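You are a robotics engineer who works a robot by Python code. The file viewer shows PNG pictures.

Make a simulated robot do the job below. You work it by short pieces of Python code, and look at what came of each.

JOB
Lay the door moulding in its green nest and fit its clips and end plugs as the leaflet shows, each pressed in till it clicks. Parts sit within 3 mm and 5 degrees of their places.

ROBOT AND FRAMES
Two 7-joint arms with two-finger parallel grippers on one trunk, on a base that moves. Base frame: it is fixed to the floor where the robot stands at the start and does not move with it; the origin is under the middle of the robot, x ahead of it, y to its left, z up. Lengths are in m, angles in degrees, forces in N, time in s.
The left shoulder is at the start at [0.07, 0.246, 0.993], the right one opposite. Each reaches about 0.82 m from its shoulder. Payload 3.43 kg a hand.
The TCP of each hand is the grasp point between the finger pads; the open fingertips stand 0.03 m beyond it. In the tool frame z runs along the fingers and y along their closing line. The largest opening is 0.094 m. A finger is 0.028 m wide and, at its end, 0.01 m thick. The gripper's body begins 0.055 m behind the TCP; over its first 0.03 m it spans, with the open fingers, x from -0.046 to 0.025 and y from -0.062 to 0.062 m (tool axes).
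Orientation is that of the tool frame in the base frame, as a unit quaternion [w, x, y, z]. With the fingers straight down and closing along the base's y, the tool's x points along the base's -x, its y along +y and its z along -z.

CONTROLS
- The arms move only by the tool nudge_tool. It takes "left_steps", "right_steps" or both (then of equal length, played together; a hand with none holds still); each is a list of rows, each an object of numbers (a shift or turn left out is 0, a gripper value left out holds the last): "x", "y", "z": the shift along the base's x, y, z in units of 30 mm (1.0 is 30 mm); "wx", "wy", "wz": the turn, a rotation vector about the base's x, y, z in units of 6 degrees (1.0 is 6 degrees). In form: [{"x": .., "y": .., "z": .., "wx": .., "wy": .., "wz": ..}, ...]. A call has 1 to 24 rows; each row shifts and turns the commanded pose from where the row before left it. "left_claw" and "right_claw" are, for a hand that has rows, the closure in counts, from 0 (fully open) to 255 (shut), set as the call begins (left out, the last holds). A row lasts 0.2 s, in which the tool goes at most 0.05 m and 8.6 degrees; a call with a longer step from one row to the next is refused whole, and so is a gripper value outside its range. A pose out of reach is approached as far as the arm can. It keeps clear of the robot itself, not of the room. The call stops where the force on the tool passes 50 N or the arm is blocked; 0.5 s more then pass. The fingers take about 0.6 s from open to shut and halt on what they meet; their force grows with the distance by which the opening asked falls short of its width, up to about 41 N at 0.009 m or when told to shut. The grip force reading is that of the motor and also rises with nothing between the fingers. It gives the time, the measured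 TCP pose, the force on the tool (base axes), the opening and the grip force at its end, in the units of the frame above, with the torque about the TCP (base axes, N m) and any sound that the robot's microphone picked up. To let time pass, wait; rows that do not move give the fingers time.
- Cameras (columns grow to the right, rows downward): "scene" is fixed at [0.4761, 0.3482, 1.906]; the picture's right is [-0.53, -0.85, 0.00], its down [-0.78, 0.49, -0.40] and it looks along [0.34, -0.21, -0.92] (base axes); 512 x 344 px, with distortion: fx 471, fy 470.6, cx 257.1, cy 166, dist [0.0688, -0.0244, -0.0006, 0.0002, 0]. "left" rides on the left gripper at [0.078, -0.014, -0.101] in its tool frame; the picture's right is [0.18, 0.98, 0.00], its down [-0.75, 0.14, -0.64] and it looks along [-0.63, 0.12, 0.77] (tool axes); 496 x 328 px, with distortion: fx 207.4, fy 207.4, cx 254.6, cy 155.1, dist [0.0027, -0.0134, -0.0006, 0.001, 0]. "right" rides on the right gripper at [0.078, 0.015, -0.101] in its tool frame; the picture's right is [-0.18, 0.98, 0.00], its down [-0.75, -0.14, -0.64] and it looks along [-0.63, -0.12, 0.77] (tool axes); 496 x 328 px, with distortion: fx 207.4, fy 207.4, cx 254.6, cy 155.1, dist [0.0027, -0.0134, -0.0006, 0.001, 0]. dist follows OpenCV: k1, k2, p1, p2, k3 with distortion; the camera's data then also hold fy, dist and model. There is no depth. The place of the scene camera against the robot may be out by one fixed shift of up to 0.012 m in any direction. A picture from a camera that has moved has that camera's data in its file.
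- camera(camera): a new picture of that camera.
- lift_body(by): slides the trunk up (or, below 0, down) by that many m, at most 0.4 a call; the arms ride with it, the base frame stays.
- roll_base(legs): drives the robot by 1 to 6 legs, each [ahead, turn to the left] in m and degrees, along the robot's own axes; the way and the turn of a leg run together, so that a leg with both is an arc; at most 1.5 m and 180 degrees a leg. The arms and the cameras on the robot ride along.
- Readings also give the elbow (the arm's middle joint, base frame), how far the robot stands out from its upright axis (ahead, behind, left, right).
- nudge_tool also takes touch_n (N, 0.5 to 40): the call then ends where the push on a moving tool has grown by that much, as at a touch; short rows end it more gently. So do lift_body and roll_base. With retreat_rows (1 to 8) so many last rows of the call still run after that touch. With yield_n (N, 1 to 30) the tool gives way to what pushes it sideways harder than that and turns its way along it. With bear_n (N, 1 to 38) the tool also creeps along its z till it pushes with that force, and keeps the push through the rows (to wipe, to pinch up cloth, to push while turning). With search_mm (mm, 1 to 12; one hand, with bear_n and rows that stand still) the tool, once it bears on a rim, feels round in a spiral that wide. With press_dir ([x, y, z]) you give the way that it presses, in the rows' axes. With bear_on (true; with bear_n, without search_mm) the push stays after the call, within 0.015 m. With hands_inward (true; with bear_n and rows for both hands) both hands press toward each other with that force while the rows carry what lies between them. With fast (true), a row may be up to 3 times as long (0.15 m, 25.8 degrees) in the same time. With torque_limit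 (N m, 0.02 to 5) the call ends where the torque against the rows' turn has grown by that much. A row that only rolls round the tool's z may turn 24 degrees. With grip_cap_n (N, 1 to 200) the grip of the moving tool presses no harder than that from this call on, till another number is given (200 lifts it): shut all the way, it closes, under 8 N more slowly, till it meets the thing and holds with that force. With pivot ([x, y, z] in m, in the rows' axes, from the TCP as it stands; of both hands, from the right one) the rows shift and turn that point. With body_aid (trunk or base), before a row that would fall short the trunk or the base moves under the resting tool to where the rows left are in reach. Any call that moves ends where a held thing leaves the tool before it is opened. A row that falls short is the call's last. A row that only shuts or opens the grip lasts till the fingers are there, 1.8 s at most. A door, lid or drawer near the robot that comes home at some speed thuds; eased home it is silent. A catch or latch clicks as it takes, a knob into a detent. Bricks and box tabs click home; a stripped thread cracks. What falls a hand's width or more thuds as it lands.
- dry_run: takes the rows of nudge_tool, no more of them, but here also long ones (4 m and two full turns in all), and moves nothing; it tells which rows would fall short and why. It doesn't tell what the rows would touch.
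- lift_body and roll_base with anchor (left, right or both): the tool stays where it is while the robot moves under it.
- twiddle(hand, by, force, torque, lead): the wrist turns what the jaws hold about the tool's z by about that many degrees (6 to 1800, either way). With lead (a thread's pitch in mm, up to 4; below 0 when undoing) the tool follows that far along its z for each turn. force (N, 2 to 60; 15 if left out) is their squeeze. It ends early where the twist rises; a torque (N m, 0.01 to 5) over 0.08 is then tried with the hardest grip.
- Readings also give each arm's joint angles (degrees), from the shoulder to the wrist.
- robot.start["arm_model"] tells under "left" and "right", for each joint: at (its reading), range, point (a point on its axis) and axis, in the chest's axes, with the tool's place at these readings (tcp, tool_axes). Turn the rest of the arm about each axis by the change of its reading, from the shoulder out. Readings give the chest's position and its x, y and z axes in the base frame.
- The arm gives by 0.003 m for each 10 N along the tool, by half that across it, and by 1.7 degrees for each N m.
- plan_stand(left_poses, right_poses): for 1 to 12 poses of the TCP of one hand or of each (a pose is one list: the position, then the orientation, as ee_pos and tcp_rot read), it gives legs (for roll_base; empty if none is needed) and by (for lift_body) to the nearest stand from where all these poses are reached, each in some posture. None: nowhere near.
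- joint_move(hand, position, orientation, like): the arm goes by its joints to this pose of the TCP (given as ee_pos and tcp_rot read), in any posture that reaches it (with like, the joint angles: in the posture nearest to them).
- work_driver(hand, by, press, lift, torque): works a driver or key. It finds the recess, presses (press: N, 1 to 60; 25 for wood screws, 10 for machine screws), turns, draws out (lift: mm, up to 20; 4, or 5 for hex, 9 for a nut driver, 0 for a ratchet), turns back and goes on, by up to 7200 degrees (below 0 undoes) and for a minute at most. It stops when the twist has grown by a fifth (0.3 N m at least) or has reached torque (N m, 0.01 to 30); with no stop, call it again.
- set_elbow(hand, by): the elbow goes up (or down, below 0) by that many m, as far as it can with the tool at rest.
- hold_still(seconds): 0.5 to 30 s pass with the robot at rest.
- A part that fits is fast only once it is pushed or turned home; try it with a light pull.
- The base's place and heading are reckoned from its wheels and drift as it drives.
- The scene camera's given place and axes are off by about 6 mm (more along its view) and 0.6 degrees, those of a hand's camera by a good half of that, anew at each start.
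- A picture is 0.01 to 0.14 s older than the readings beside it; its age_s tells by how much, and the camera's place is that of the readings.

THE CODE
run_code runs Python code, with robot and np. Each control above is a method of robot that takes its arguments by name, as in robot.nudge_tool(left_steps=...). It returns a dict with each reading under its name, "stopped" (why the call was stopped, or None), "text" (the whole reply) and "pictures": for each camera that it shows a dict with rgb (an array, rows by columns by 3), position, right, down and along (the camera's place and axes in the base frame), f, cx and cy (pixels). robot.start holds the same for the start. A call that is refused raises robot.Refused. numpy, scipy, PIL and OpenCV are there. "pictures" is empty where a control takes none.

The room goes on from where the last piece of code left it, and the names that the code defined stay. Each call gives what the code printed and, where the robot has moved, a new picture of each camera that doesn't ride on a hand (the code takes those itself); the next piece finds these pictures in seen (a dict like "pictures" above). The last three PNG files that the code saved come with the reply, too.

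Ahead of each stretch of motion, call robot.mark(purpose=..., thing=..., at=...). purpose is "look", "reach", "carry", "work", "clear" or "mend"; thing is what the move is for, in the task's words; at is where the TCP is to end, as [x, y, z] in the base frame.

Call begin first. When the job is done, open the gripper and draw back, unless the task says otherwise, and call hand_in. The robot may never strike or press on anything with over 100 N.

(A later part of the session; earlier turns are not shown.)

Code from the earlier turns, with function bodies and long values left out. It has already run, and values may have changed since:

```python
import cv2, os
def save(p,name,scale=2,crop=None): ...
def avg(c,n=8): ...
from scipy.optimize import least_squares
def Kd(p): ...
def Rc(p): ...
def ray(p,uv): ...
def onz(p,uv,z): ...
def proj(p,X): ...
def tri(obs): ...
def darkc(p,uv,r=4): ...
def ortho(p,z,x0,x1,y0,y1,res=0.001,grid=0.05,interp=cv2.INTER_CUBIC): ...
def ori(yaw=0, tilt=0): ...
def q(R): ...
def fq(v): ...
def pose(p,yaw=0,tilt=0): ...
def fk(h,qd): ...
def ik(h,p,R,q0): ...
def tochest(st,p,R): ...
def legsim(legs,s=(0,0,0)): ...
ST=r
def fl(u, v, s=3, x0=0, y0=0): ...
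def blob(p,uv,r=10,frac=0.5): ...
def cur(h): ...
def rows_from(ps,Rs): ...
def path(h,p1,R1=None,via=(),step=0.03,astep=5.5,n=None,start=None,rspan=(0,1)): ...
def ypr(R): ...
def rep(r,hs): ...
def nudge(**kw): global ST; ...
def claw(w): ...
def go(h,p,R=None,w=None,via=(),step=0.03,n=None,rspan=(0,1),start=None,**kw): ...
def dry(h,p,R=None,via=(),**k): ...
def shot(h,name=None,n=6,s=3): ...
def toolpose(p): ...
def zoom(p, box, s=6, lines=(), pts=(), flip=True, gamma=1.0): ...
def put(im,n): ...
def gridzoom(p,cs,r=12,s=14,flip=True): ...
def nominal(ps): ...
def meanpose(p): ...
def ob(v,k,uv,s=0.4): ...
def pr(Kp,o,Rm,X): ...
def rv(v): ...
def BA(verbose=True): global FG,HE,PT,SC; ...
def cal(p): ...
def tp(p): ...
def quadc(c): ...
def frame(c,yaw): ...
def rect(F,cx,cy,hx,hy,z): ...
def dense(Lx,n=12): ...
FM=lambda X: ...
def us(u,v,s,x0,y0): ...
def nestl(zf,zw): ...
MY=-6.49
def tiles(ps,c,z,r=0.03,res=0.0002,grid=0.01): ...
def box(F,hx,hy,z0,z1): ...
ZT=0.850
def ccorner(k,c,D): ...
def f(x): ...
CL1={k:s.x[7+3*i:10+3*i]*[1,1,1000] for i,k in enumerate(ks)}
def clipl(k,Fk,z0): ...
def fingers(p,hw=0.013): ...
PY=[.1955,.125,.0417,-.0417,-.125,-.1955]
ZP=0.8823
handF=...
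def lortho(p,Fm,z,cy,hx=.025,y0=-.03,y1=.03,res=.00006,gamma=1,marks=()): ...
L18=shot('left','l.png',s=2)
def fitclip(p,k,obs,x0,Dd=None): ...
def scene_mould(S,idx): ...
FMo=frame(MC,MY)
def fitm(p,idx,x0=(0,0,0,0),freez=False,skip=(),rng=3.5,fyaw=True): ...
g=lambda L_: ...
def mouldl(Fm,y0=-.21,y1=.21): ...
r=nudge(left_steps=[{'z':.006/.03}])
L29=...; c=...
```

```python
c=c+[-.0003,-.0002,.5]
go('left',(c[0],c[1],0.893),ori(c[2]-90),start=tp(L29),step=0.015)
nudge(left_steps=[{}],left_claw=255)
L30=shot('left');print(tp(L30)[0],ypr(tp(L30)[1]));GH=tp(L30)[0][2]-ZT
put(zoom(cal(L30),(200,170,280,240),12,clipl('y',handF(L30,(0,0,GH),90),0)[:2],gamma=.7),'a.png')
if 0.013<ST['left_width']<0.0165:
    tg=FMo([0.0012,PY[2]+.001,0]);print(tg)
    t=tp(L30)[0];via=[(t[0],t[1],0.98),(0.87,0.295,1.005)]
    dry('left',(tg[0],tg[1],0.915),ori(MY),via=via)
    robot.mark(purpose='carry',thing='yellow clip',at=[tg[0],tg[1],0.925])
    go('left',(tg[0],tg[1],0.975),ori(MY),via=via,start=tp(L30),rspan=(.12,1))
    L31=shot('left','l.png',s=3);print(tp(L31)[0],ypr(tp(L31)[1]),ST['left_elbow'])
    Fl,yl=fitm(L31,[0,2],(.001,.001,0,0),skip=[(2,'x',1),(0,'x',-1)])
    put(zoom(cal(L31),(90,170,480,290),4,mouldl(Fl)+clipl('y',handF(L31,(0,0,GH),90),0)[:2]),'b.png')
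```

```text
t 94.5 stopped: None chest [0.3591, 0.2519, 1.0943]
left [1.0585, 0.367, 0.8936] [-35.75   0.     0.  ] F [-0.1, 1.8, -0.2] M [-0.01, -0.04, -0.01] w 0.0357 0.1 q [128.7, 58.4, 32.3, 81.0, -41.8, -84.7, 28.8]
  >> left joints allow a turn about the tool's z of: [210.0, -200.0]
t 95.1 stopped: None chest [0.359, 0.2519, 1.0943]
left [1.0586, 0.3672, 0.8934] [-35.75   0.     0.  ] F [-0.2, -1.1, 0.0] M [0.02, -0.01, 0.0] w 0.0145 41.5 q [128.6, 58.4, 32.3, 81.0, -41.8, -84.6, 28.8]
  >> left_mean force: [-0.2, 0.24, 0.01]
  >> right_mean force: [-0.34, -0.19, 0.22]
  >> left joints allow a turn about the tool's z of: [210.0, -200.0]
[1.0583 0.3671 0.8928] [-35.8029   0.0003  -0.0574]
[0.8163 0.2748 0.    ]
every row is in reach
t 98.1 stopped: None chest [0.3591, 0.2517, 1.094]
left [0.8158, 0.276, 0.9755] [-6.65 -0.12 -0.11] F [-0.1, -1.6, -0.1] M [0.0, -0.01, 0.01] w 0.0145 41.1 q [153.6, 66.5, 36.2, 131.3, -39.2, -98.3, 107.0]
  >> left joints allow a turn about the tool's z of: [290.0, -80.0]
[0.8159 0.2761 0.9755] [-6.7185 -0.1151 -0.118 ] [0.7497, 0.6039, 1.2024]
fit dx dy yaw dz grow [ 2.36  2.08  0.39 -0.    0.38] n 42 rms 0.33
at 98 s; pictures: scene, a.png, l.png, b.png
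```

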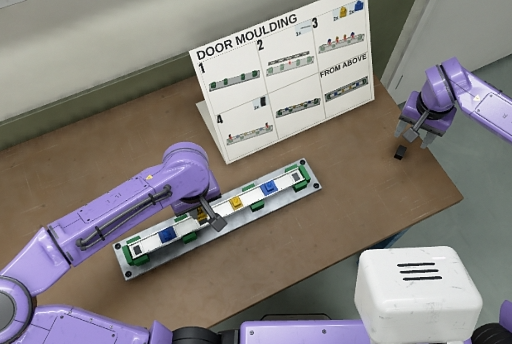

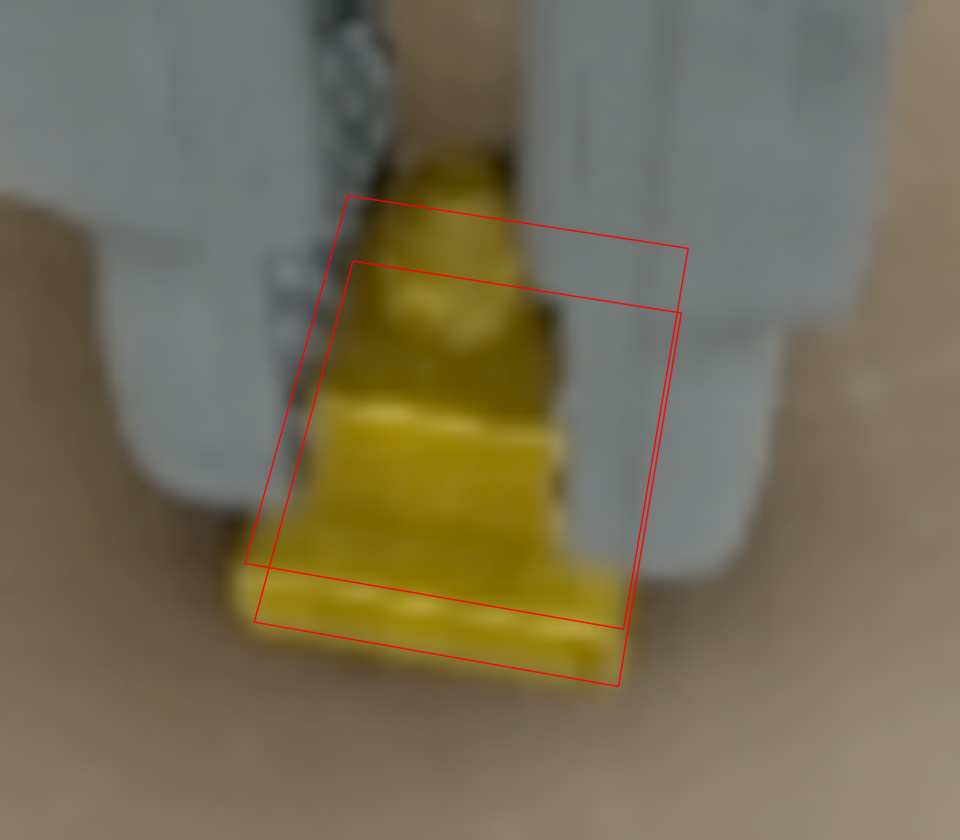

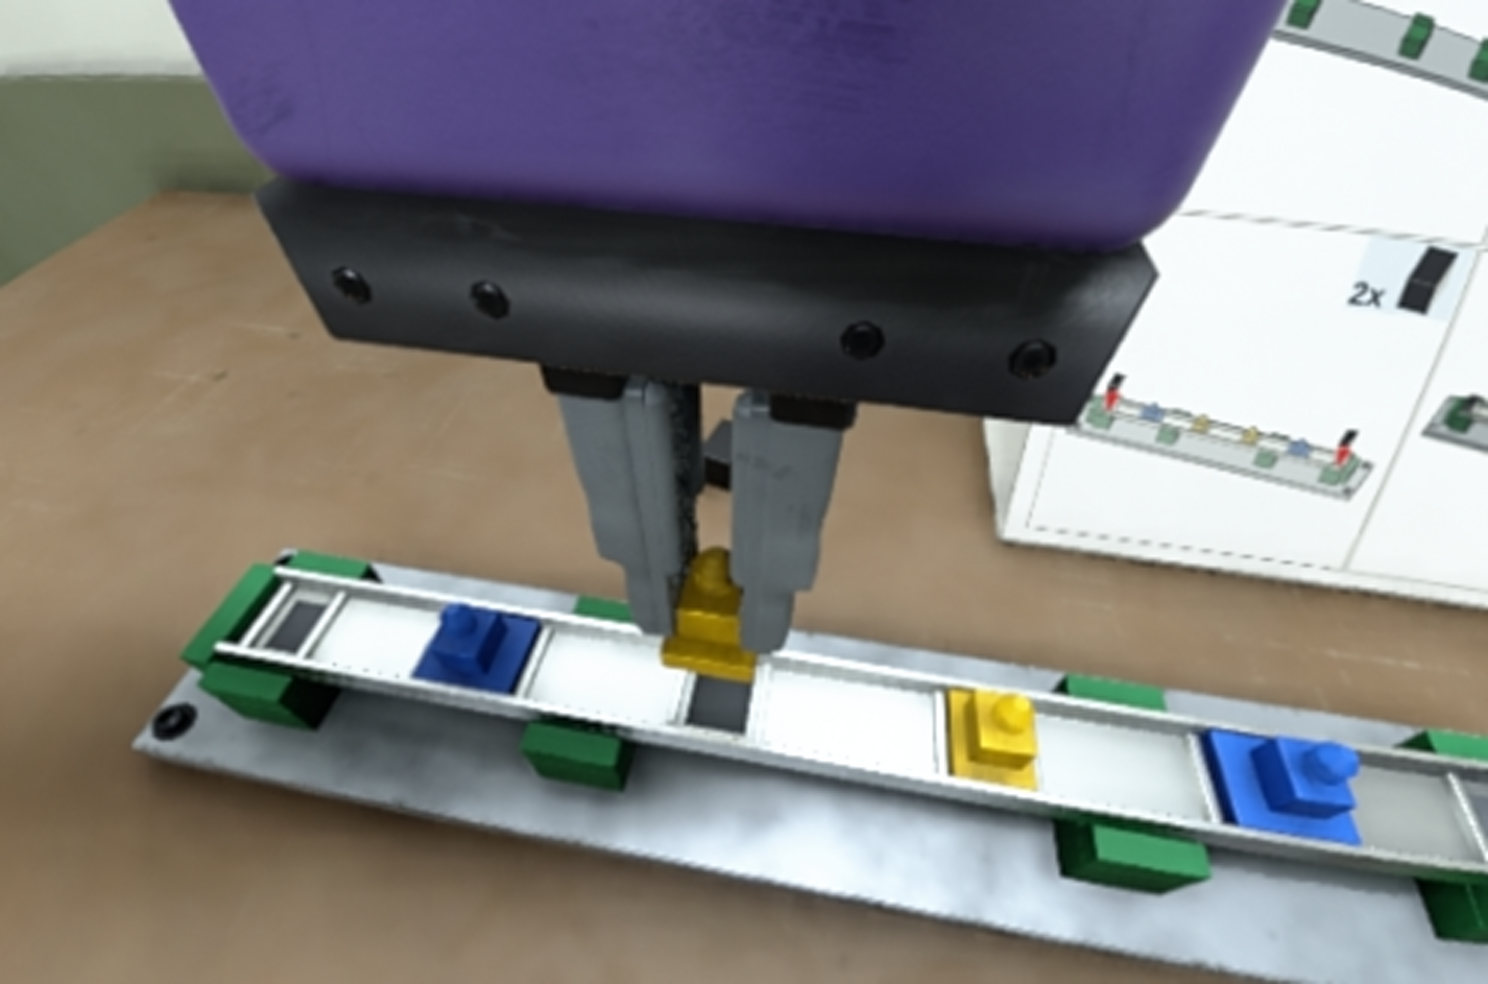

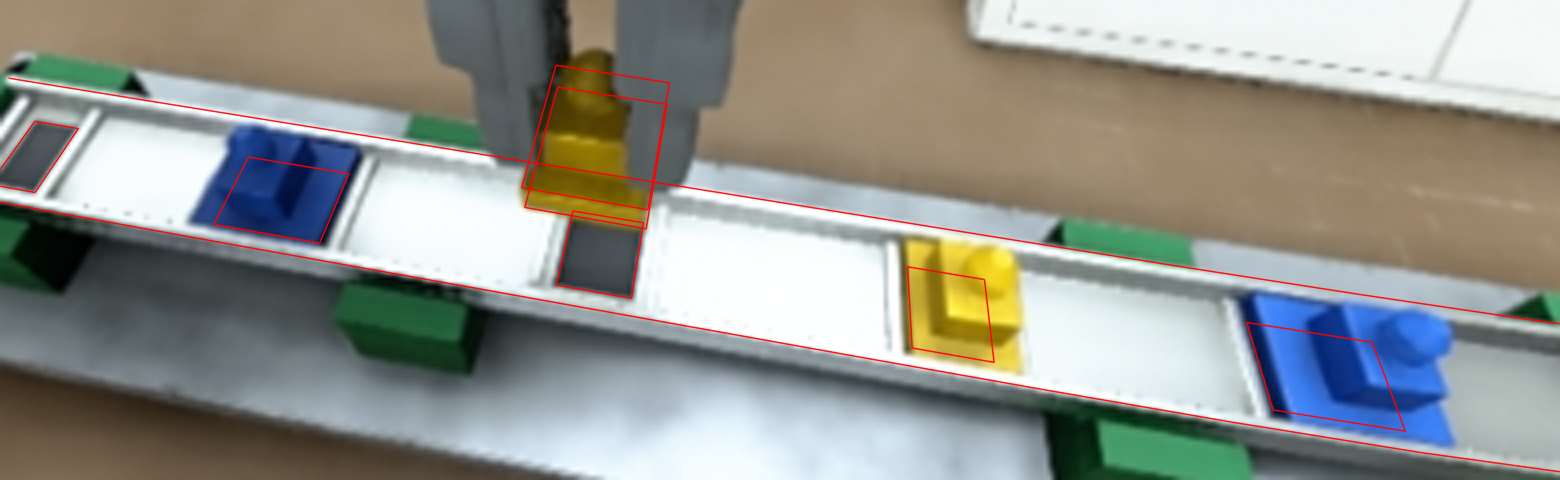

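```python
OFF=(-.0006,.0002,GH)
tg=Fl([0.0006,PY[2]-.0002,0]);print(tg)
go('left',(tg[0],tg[1],0.940),ori(yl-.1),start=tp(L31),step=0.015)
L32=shot('left');print(tp(L32)[0],ypr(tp(L32)[1]))
H=handF(L32,OFF,90);print('clip',H([0,0,0]),'pocket',Fl([0,PY[2],ZP]))
F2,y2=fitm(L32,[0],(.0013,.002,0,0),skip=[(0,'x',-1)],fyaw=False);fitm(L31,[0],(.0013,.002,0,0),skip=[(0,'x',-1)],fyaw=False)
def lo2(p,Fm,z,cy,hy=.09,hx=.025,res=.00012): 
    return np.ascontiguousarray(np.rot90(lortho(p,Fm,z,cy,hx,-hy,hy,res,1.3,(.017,-.017)),-1))
put(np.vstack([lo2(p,Fl,ZP+.0085,PY[2]) for p in(L31,L32)]),'a.png')
put(np.vstack([lo2(p,Fl,ZP+.002,PY[2]) for p in(L31,L32)]),'b.png')
```

```text
[0.8178 0.2755 0.    ]
t 99.4 stopped: None chest [0.3591, 0.2519, 1.0946]
left [0.8179, 0.2753, 0.9393] [-6.19 -0.01 -0.11] F [0.2, -0.1, -0.2] M [-0.03, -0.02, -0.02] w 0.0145 41.3 q [147.8, 66.8, 35.4, 131.9, -46.9, -92.9, 106.3]
  >> left joints allow a turn about the tool's z of: [290.0, -110.0]
[0.8183 0.2751 0.9392] [-6.1997 -0.0356 -0.2022]
clip [0.8177 0.2752 0.8964] pocket [0.8173 0.2758 0.8823]
fit dx dy yaw dz grow [ 1.24  1.76  0.   -0.   -0.58] n 21 rms 0.1
fit dx dy yaw dz grow [ 1.58  1.96  0.   -0.   -0.21] n 21 rms 0.1
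at 99 s; pictures: scene, a.png, b.png
```

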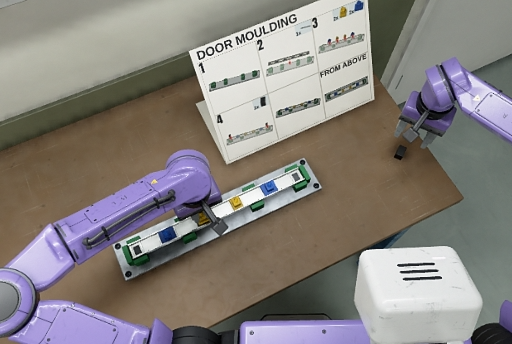

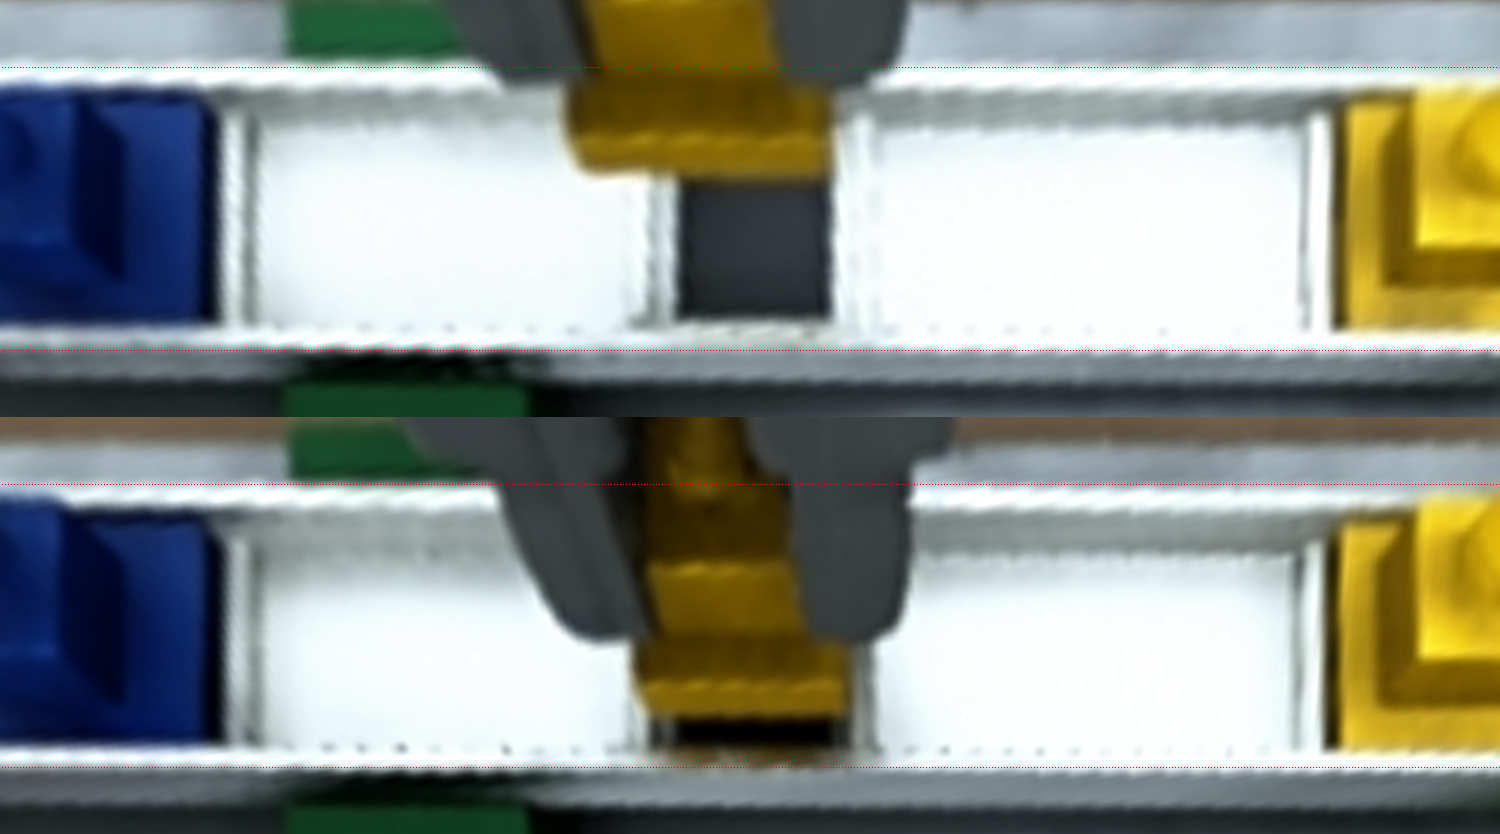

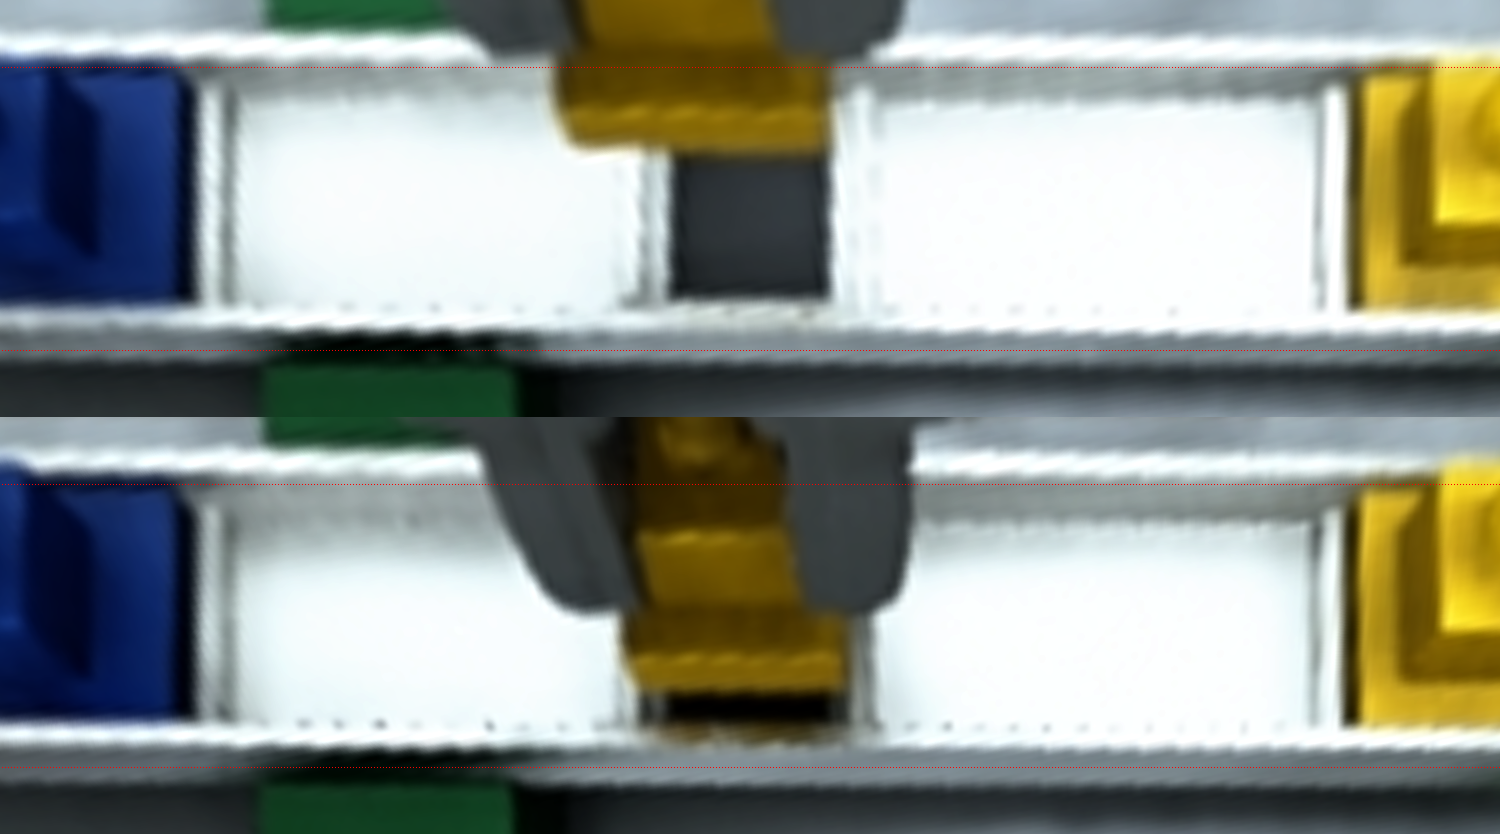

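```python
nudge(left_steps=[{'x':-.0007/.03,'y':.0005/.03,'z':-.004/.03,'wz':-.2/6}])
robot.mark(purpose='work',thing='yellow clip',at=[0.8176,0.2756,0.926])
r=nudge(left_steps=[{},{}],bear_n=27,search_mm=2)
L33=shot('left');print(tp(L33)[0],ypr(tp(L33)[1]))
put(zoom(cal(L33),(60,150,430,270),4),'b.png')
```

```text
t 99.9 stopped: None chest [0.3591, 0.2519, 1.0946]
left [0.8172, 0.2752, 0.9351] [-6.19 -0.01 -0.11] F [0.7, 0.0, -0.5] M [0.01, 0.01, 0.02] w 0.0145 41.1 q [147.5, 67.0, 35.2, 132.2, -47.6, -92.5, 106.3]
  >> left joints allow a turn about the tool's z of: [290.0, -160.0]
t 102.8 stopped: stopped in row 2 (left hand): it sank and bears again, or is held from two sides; the commanded pose is now the measured one chest [0.3584, 0.252, 1.0943]
left [0.8176, 0.2751, 0.9255] [-6.31  0.15  0.68] F [-3.7, -0.1, 3.4] M [0.0, 0.08, 0.02] w 0.0145 40.9 q [146.2, 65.7, 34.3, 132.0, -49.2, -90.7, 106.0]
  >> left_mean force: [-0.36, 0.46, 5.5]
  >> right_mean force: [-0.07, -0.02, -0.05]
  >> left joints allow a turn about the tool's z of: [290.0, -160.0]
  >> the left tool went since the first touch: [-0.0002, -0.0002, -0.0008]
  >> heard: snap
  >> stopped in row 2 (left hand): it sank and bears again, or is held from two sides; the commanded pose is now the measured one
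[0.8178 0.2747 0.9252] [-6.284   0.1403  0.5973]
at 103 s; pictures: scene, b.png
```

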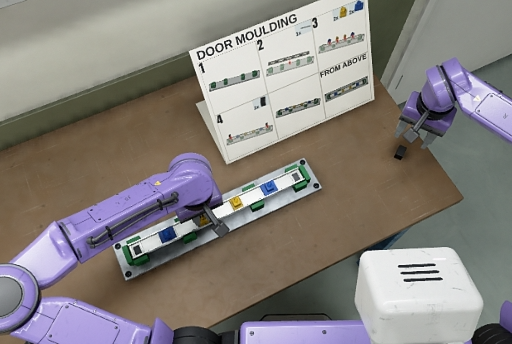

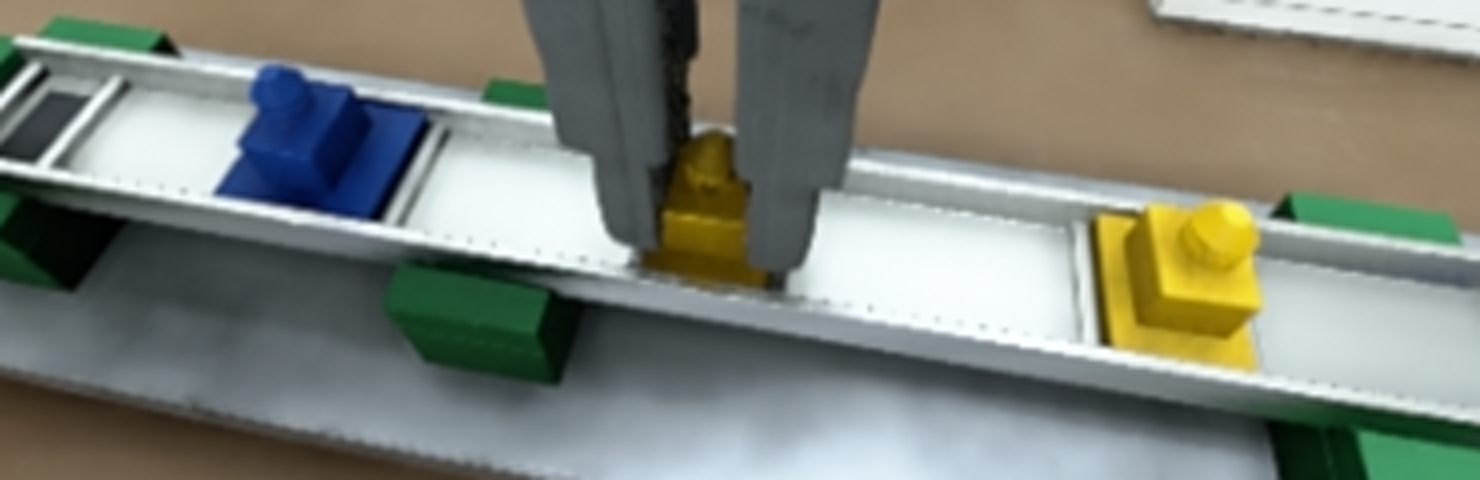

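```python
robot.mark(purpose='clear',thing='yellow clip',at=[0.8176,0.275,0.97])
r=nudge(left_steps=[{'z':0.0003/.03}],left_claw=claw(0.036))
if 'pop' not in r['text']:
    tg=FMo([0.0022,PY[4]+.0015,0]);t=cur('left')[0];print(tg)
    robot.mark(purpose='mend',thing='blue clip',at=[tg[0],tg[1],0.925])
    go('left',(tg[0],tg[1],0.962),ori(MY),via=[(t[0],t[1],0.99),(tg[0],tg[1]+.01,0.99)],step=0.025)
    L34=shot('left','l.png',s=2);print(tp(L34)[0],ypr(tp(L34)[1]))
    Fl,yl=fitm(L34,[5],(.002,.002,0,0),skip=[(5,'x',-1)],fyaw=False)
    put(zoom(cal(L34),(195,180,290,260),12,clipl('b',frame(Fl([0,PY[4],0]),yl+90),ZP)[1::6]),'a.png')
```

```text
t 103.8 stopped: None chest [0.3591, 0.2518, 1.0946]
left [0.8178, 0.2742, 0.9262] [-6.31  0.04  0.69] F [0.3, 0.9, 0.1] M [-0.02, -0.02, -0.01] w 0.0357 0.1 q [146.2, 65.5, 34.3, 132.0, -49.3, -90.5, 106.0]
  >> left joints allow a turn about the tool's z of: [290.0, -160.0]
[0.7985 0.1095 0.    ]
t 106.3 stopped: None chest [0.36, 0.2506, 1.0962]
left [0.7999, 0.1107, 0.959] [-6.65  0.12  0.11] F [1.1, 0.7, -0.4] M [0.04, 0.01, 0.02] w 0.0357 0.0 q [133.3, 30.3, 51.5, 110.4, -34.8, -80.5, 108.6]
  >> left joints allow a turn about the tool's z of: [340.0, -120.0]
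[0.7998 0.1102 0.9595] [-6.6984  0.1036  0.0968]
fit dx dy yaw dz grow [ 2.32  1.43  0.   -0.    0.2 ] n 21 rms 0.1
at 106 s; pictures: scene, l.png, a.png
```

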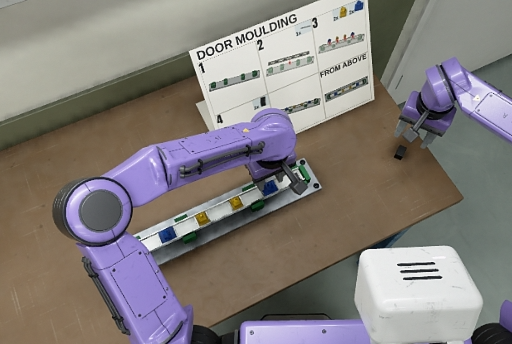

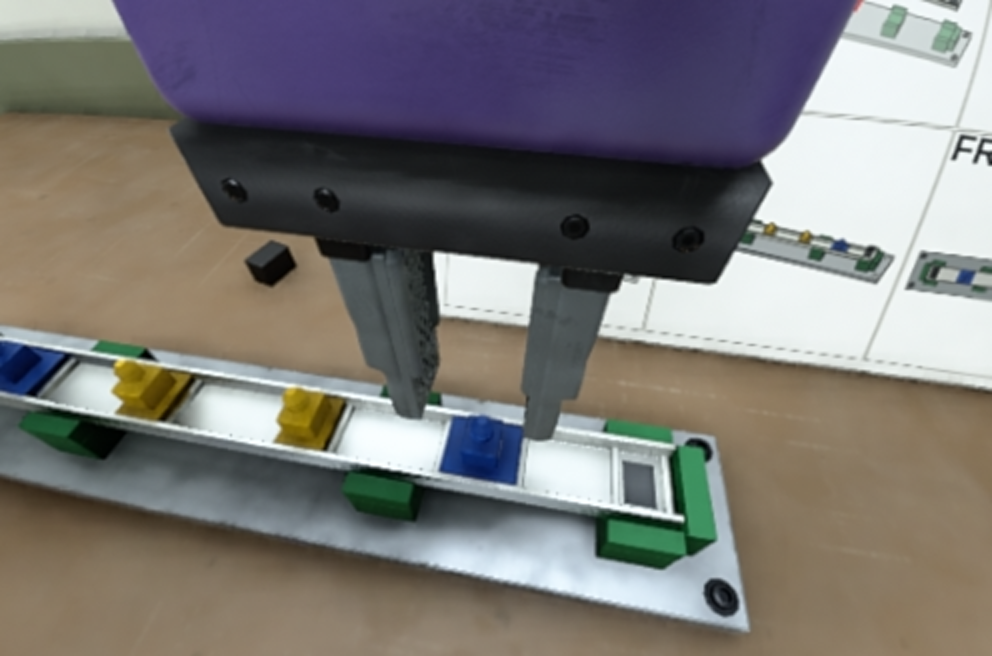

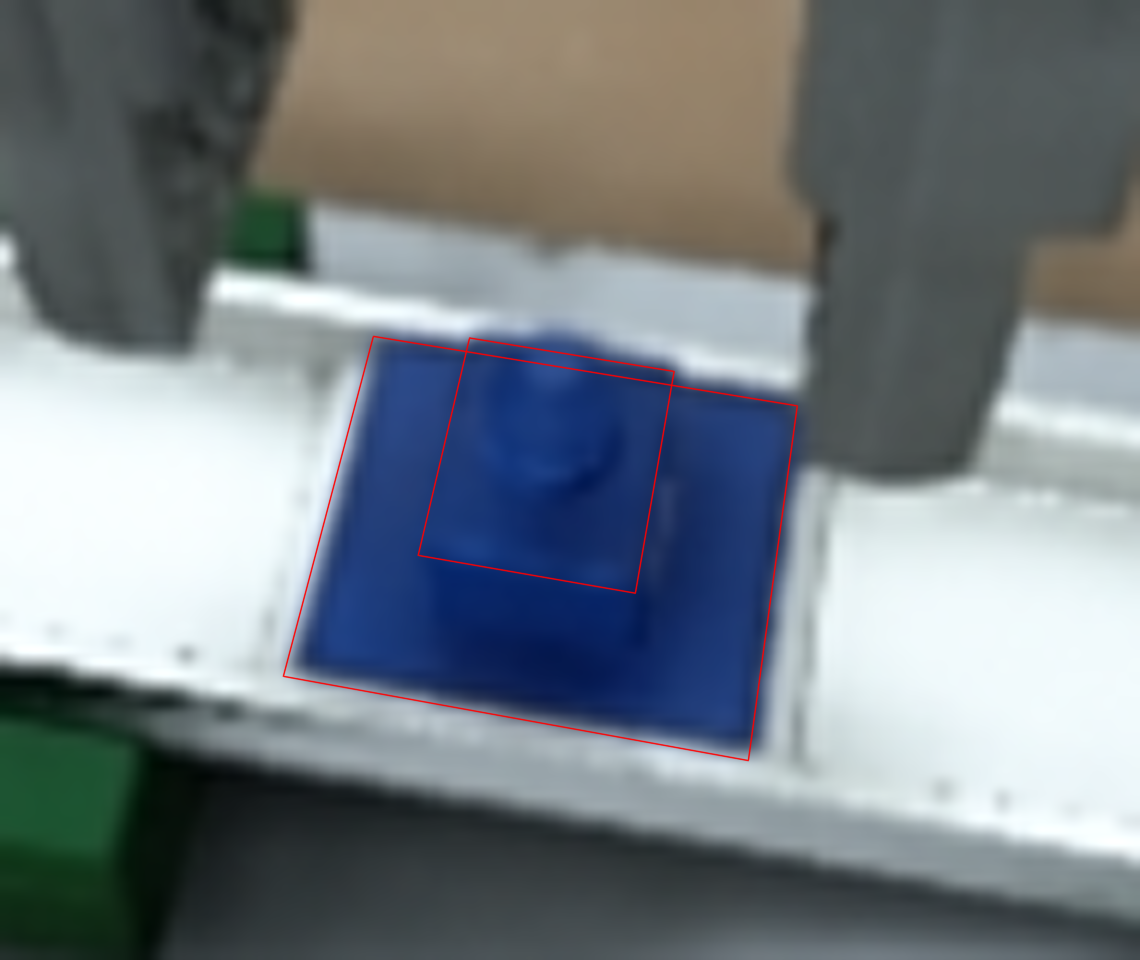

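```python
tg=Fl([0,PY[4]-.0008,0]);print(tg)
go('left',(tg[0],tg[1],0.926),ori(MY),start=tp(L34),step=0.012)
nudge(left_steps=[{}],left_claw=255)
L35=shot('left');print(tp(L35)[0],ypr(tp(L35)[1]))
nudge(left_steps=[{'z':.001/.03}]*4,touch_n=4)
L36=shot('left');print(tp(L36)[0],ypr(tp(L36)[1]))
for p in(L35,L36):fitm(p,[5],(.002,.002,0,0),skip=[(5,'x',-1)],fyaw=False)
put(np.vstack([zoom(cal(p),(60,150,430,270),4) for p in(L35,L36)]+[cv2.absdiff(*[zoom(cal(p),(60,150,430,270),4) for p in(L35,L36)])]),'b.png')
```

```text
[0.7985 0.1087 0.    ]
t 107.6 stopped: None chest [0.3599, 0.2506, 1.0962]
left [0.7999, 0.1079, 0.9275] [-6.19  0.12  0.11] F [-0.8, 0.3, -0.4] M [0.01, 0.01, 0.0] w 0.0357 0.1 q [130.5, 28.7, 49.5, 110.8, -39.3, -75.3, 108.7]
  >> left joints allow a turn about the tool's z of: [330.0, -120.0]
t 108.3 stopped: None chest [0.3598, 0.2507, 1.0962]
left [0.7996, 0.108, 0.9272] [-6.19  0.12  0.11] F [-0.6, 0.4, 0.7] M [0.02, -0.01, 0.02] w 0.0148 40.3 q [130.5, 28.7, 49.4, 110.8, -39.4, -75.2, 108.6]
  >> left_mean force: [0.14, 0.15, 0.0]
  >> right_mean force: [-0.09, -0.16, 0.07]
  >> left joints allow a turn about the tool's z of: [330.0, -120.0]
[0.799  0.1081 0.9277] [-6.2032  0.0783  0.0638]
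t 109.5 stopped: None chest [0.3599, 0.2507, 1.0962]
left [0.7977, 0.1087, 0.9299] [-6.19  0.12  0.11] F [-0.3, 0.6, 0.1] M [-0.01, 0.0, -0.02] w 0.0148 41.3 q [130.9, 28.7, 49.5, 110.8, -38.8, -75.7, 108.6]
  >> left joints allow a turn about the tool's z of: [330.0, -120.0]
[0.7982 0.1086 0.9303] [-6.2199  0.1501  0.1525]
fit dx dy yaw dz grow [ 3.24  0.81  0.   -0.    0.28] n 21 rms 0.08
fit dx dy yaw dz grow [ 1.94  1.58 -0.   -0.    0.22] n 21 rms 0.08
at 109 s; pictures: scene, b.png
```

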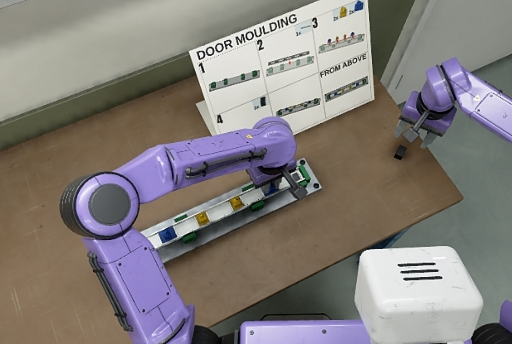

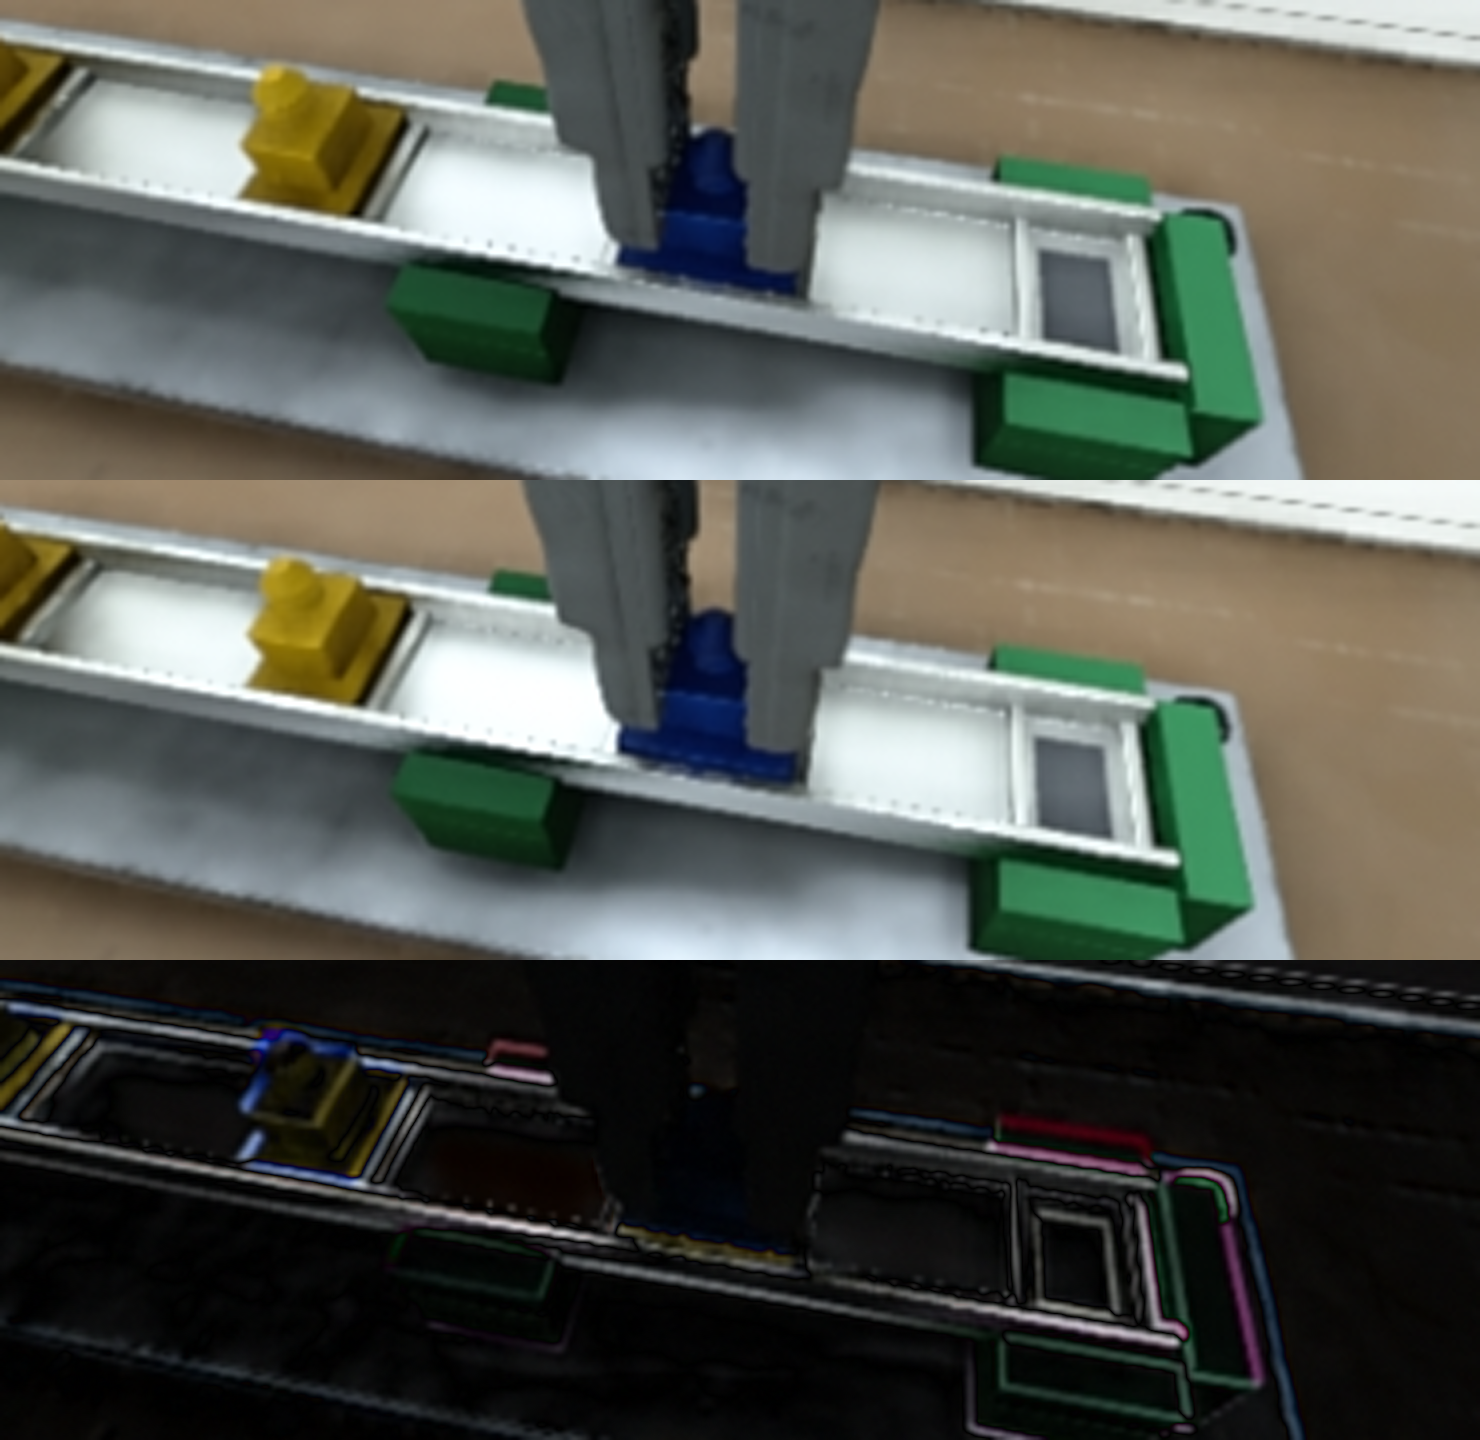

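```python
nudge(left_steps=[{'z':.005/.03},{'z':.005/.03},{'z':-.002/.03},{'z':-.003/.03}])
r=nudge(left_steps=[{},{}],bear_n=27,search_mm=2)
L37=shot('left');print(tp(L37)[0],ypr(tp(L37)[1]))
put(zoom(cal(L37),(60,150,430,270),4),'b.png')
```

```text
t 110.7 stopped: None chest [0.3608, 0.253, 1.0939]
left [0.799, 0.1084, 0.936] [-6.19  0.12  0.11] F [0.6, 0.3, -0.1] M [0.03, 0.02, 0.01] w 0.0148 40.9 q [131.2, 29.1, 50.3, 110.6, -38.0, -77.1, 109.0]
  >> left joints allow a turn about the tool's z of: [330.0, -120.0]
t 113.6 stopped: stopped in row 2 (left hand): it sank and bears again, or is held from two sides; the commanded pose is now the measured one chest [0.3595, 0.2525, 1.0927]
left [0.7976, 0.1088, 0.9268] [-6.31  0.13  0.22] F [-2.4, 2.5, 3.0] M [0.13, 0.06, 0.03] w 0.0148 41.1 q [130.6, 28.3, 49.1, 110.6, -39.0, -75.1, 108.2]
  >> left_mean force: [0.53, 1.14, 7.69]
  >> right_mean force: [-0.13, 0.04, -0.05]
  >> left joints allow a turn about the tool's z of: [330.0, -120.0]
  >> the left tool went since the first touch: [0.0004, -0.0002, -0.0008]
  >> heard: snap
  >> stopped in row 2 (left hand): it sank and bears again, or is held from two sides; the commanded pose is now the measured one
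[0.7987 0.1081 0.9264] [-6.3153  0.1696  0.2007]
at 114 s; pictures: scene, b.png
```

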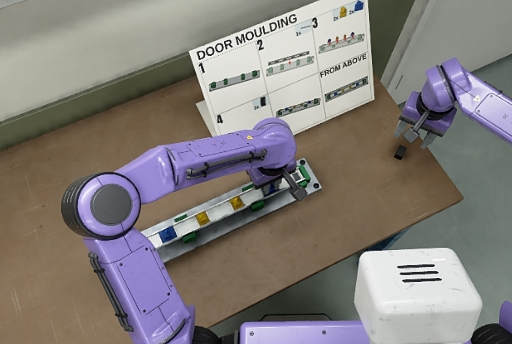

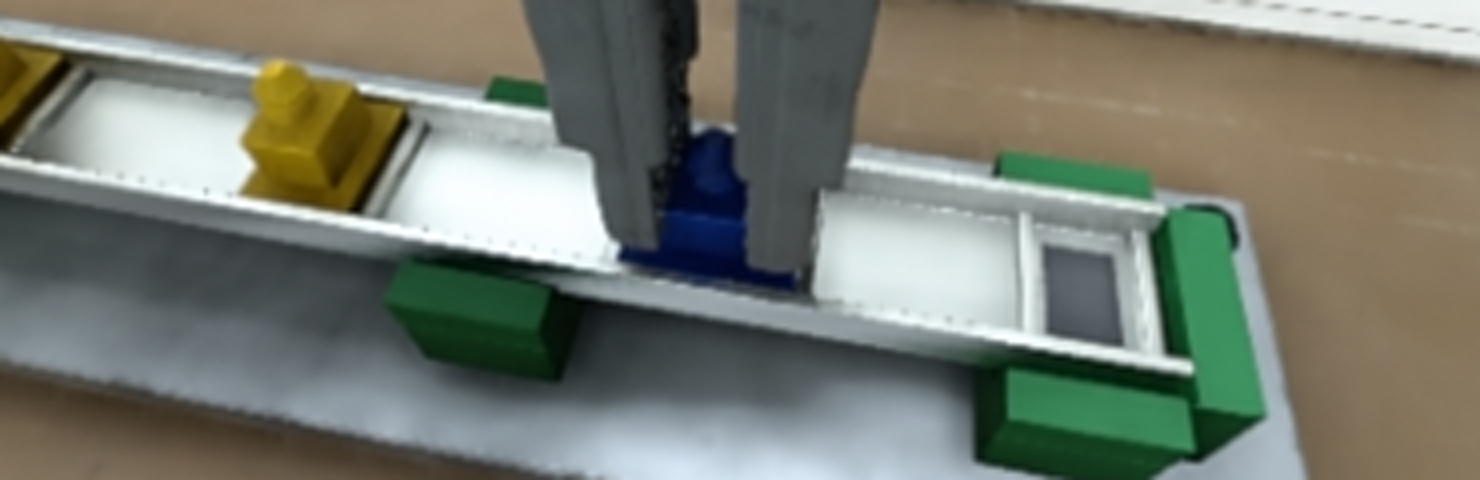

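```python
robot.mark(purpose='clear',thing='blue clip',at=[0.7985,0.109,0.985])
r=nudge(left_steps=[{}],left_claw=claw(0.038))
def fitplug(p,obs,x0,dims=None):
    c=cal(p)
    def f(x):
        d=x[3:] if dims is None else dims
        return np.concatenate([proj(c,frame(x[:2],x[2]*1e3)([sx*d[0],sy*d[1],ZT+l*d[2]]))[0]-u for (l,sx,sy),u in obs])
    s=least_squares(f,np.r_[np.array(x0)*[1,1,1e-3],.014,.009,.024]);print(s.x[:3]*[1,1,1e3],s.x[3:]*1e3,np.sqrt(np.mean(s.fun**2)));return s.x[:3]*[1,1,1e3],s.x[3:]
g=lambda L_:[(c,fl(*u,16,310,185)) for c,u in L_]
PA,PD=fitplug(L18,g([((1,1,-1),(280,120)),((1,-1,-1),(768,275)),((1,-1,1),(746,521)),((1,1,1),(240,362)),((0,1,1),(140,513)),((0,-1,1),(612,674)),((0,1,-1),(187,297))]),(.953,.282,-22))
if 'pop' not in r['text']:
    c=PA+[.0015,.0012,0];t=cur('left')[0]
    robot.mark(purpose='reach',thing='end plug',at=[c[0],c[1],0.893])
    go('left',(c[0],c[1],0.935),ori(c[2]),via=[(t[0],t[1],0.995),(0.84,0.23,1.0),(c[0]-.01,c[1],0.985)],rspan=(.15,1))
    L38=shot('left');print(tp(L38)[0],ypr(tp(L38)[1]));S38=avg('scene',8)
    R38=shot('right');print(tp(R38)[0],ypr(tp(R38)[1]))
    put(zoom(cal(L38),(205,195,275,260),14,box(frame(c,c[2]),PD[0],PD[1],ZT,ZT+PD[2])[:2]),'a.png')
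    put(zoom(cal(R38),(215,215,275,275),14),'b.png')
    print(scene_mould(S38,[0,5]))
```

```text
t 115.2 stopped: None chest [0.3591, 0.2526, 1.0954]
left [0.7978, 0.1087, 0.9268] [-6.31  0.24  0.22] F [0.7, 0.1, 0.1] M [0.0, 0.0, 0.0] w 0.0379 0.0 q [130.8, 28.3, 49.1, 110.7, -39.0, -75.0, 108.3]
  >> left_mean force: [0.0, 0.01, 0.02]
  >> right_mean force: [0.1, -0.01, 0.02]
  >> left joints allow a turn about the tool's z of: [330.0, -120.0]
[  0.954    0.2819 -21.6718] [13.9646  8.7543 19.4752] 0.18717573085363365
t 118.2 stopped: None chest [0.3605, 0.2511, 1.0939]
left [0.9562, 0.2811, 0.9338] [-21.45  -0.18  -0.32] F [-0.3, 0.5, 0.4] M [0.02, -0.02, 0.04] w 0.0379 0.0 q [133.9, 60.6, 41.4, 103.6, -44.6, -92.1, 69.6]
  >> left joints allow a turn about the tool's z of: [250.0, -180.0]
[0.9565 0.281  0.9339] [-21.4727  -0.1118  -0.3766]
[ 0.7123 -0.22    0.97  ] [-59.8285   0.1551   0.0812]
[[-0.39 -1.77]
 [ 0.51 -1.98]]
at 118 s; pictures: scene, a.png, b.png
```

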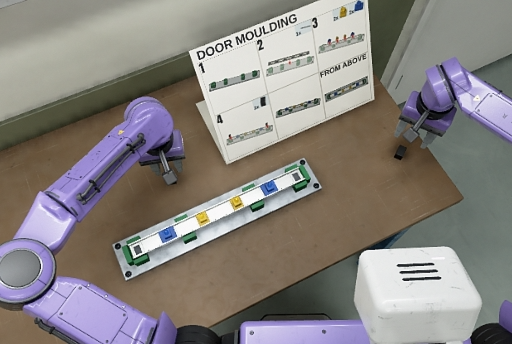

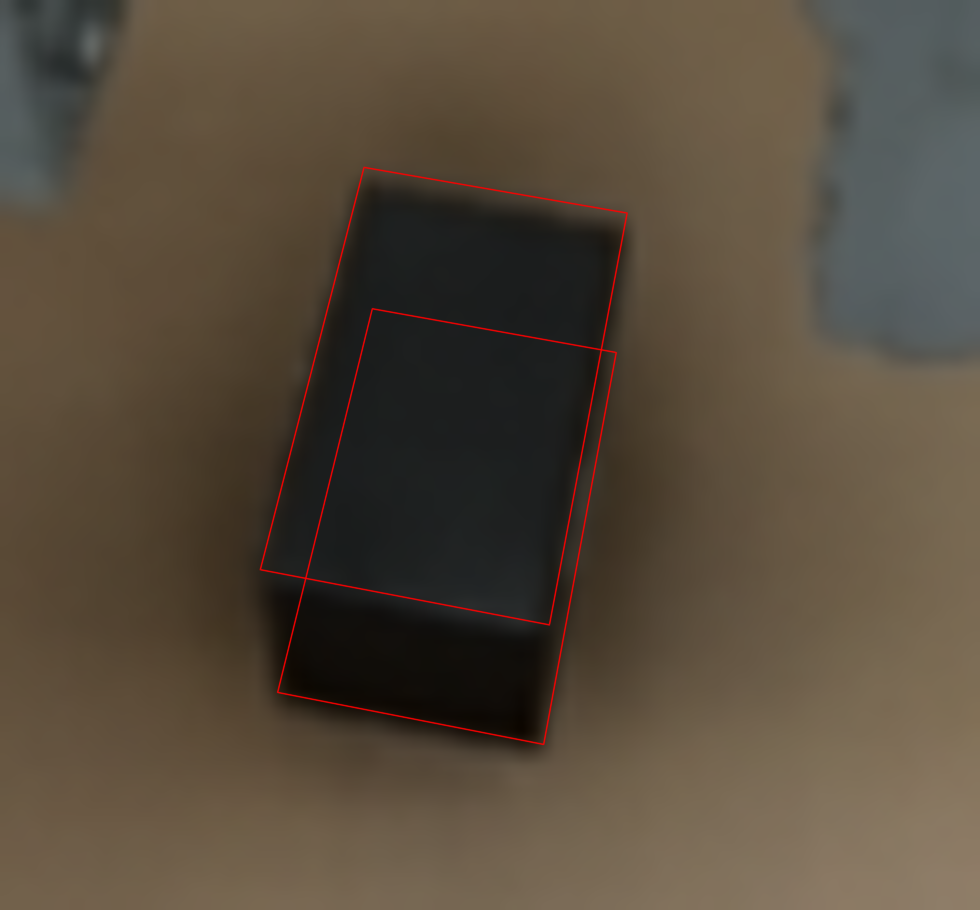

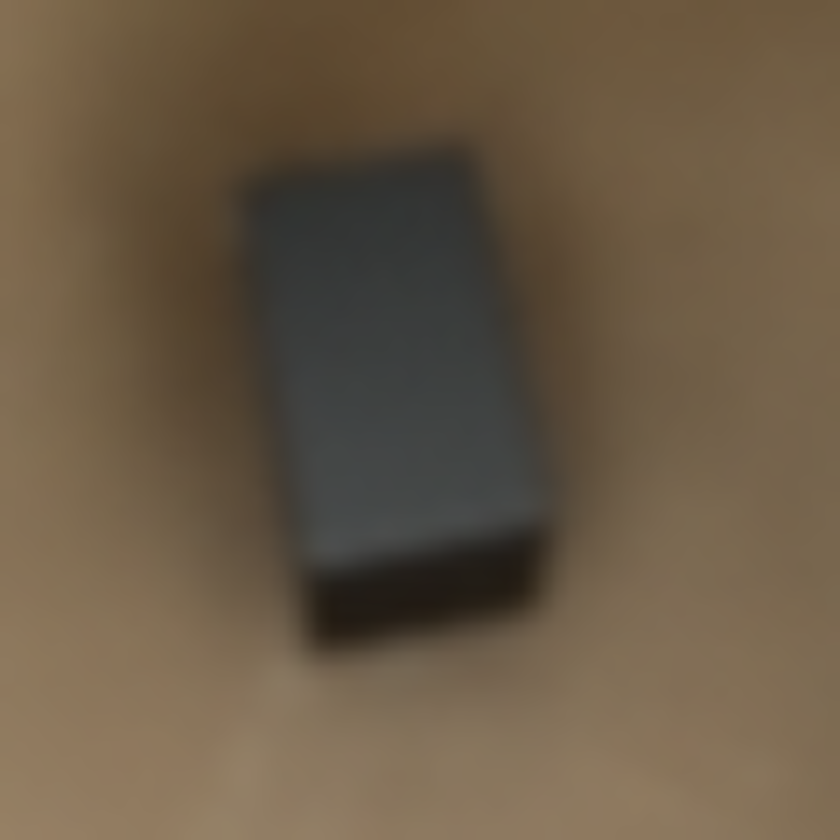

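```python
g=lambda L_:[(c,fl(*u,14,215,215)) for c,u in L_]
PB,_=fitplug(R38,g([((1,1,1),(232,172)),((1,1,-1),(478,135)),((1,-1,-1),(560,520)),((1,-1,1),(300,572)),((0,-1,1),(302,667)),((0,-1,-1),(547,612))]),(.712,-.219,-60),PD)
g=lambda L_:[(c,fl(*u,14,205,195)) for c,u in L_]
PA,_=fitplug(L38,g([((1,1,1),(363,178)),((1,1,-1),(632,226)),((1,-1,-1),(552,634)),((1,-1,1),(256,578)),((0,-1,1),(275,700)),((0,-1,-1),(545,758))]),PA,PD)
robot.mark(purpose='reach',thing='end plugs',at=[PA[0],PA[1],0.893])
nudge(left_steps=path('left',(PA[0],PA[1],0.893),ori(PA[2]),start=tp(L38),n=6),right_steps=path('right',(PB[0],PB[1],0.893),ori(PB[2]),start=tp(R38),n=6),right_claw=claw(0.038))
```

```text
[  0.7141  -0.2206 -60.0608] [14.  9. 24.] 0.3325284120729887
[  0.9548   0.2832 -22.0682] [14.  9. 24.] 0.1771872554577796
t 119.9 stopped: None chest [0.3606, 0.2512, 1.0939]
left [0.9558, 0.2847, 0.8924] [-21.9   -0.11   0.02] F [0.1, -0.4, 0.4] M [-0.01, 0.0, -0.02] w 0.0379 0.1 q [130.1, 60.8, 39.5, 104.6, -50.4, -85.7, 67.6]
right [0.7133, -0.2194, 0.8932] [-59.84   0.16   0.04] F [-0.6, 0.4, 0.4] M [0.0, 0.05, 0.0] w 0.038 0.0 q [108.3, 42.9, 63.8, 91.4, 76.5, 91.2, -134.8]
  >> left joints allow a turn about the tool's z of: [250.0, -190.0]
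  >> right joints allow a turn about the tool's z of: [360.0, -30.0]
at 120 s; pictures: scene
```

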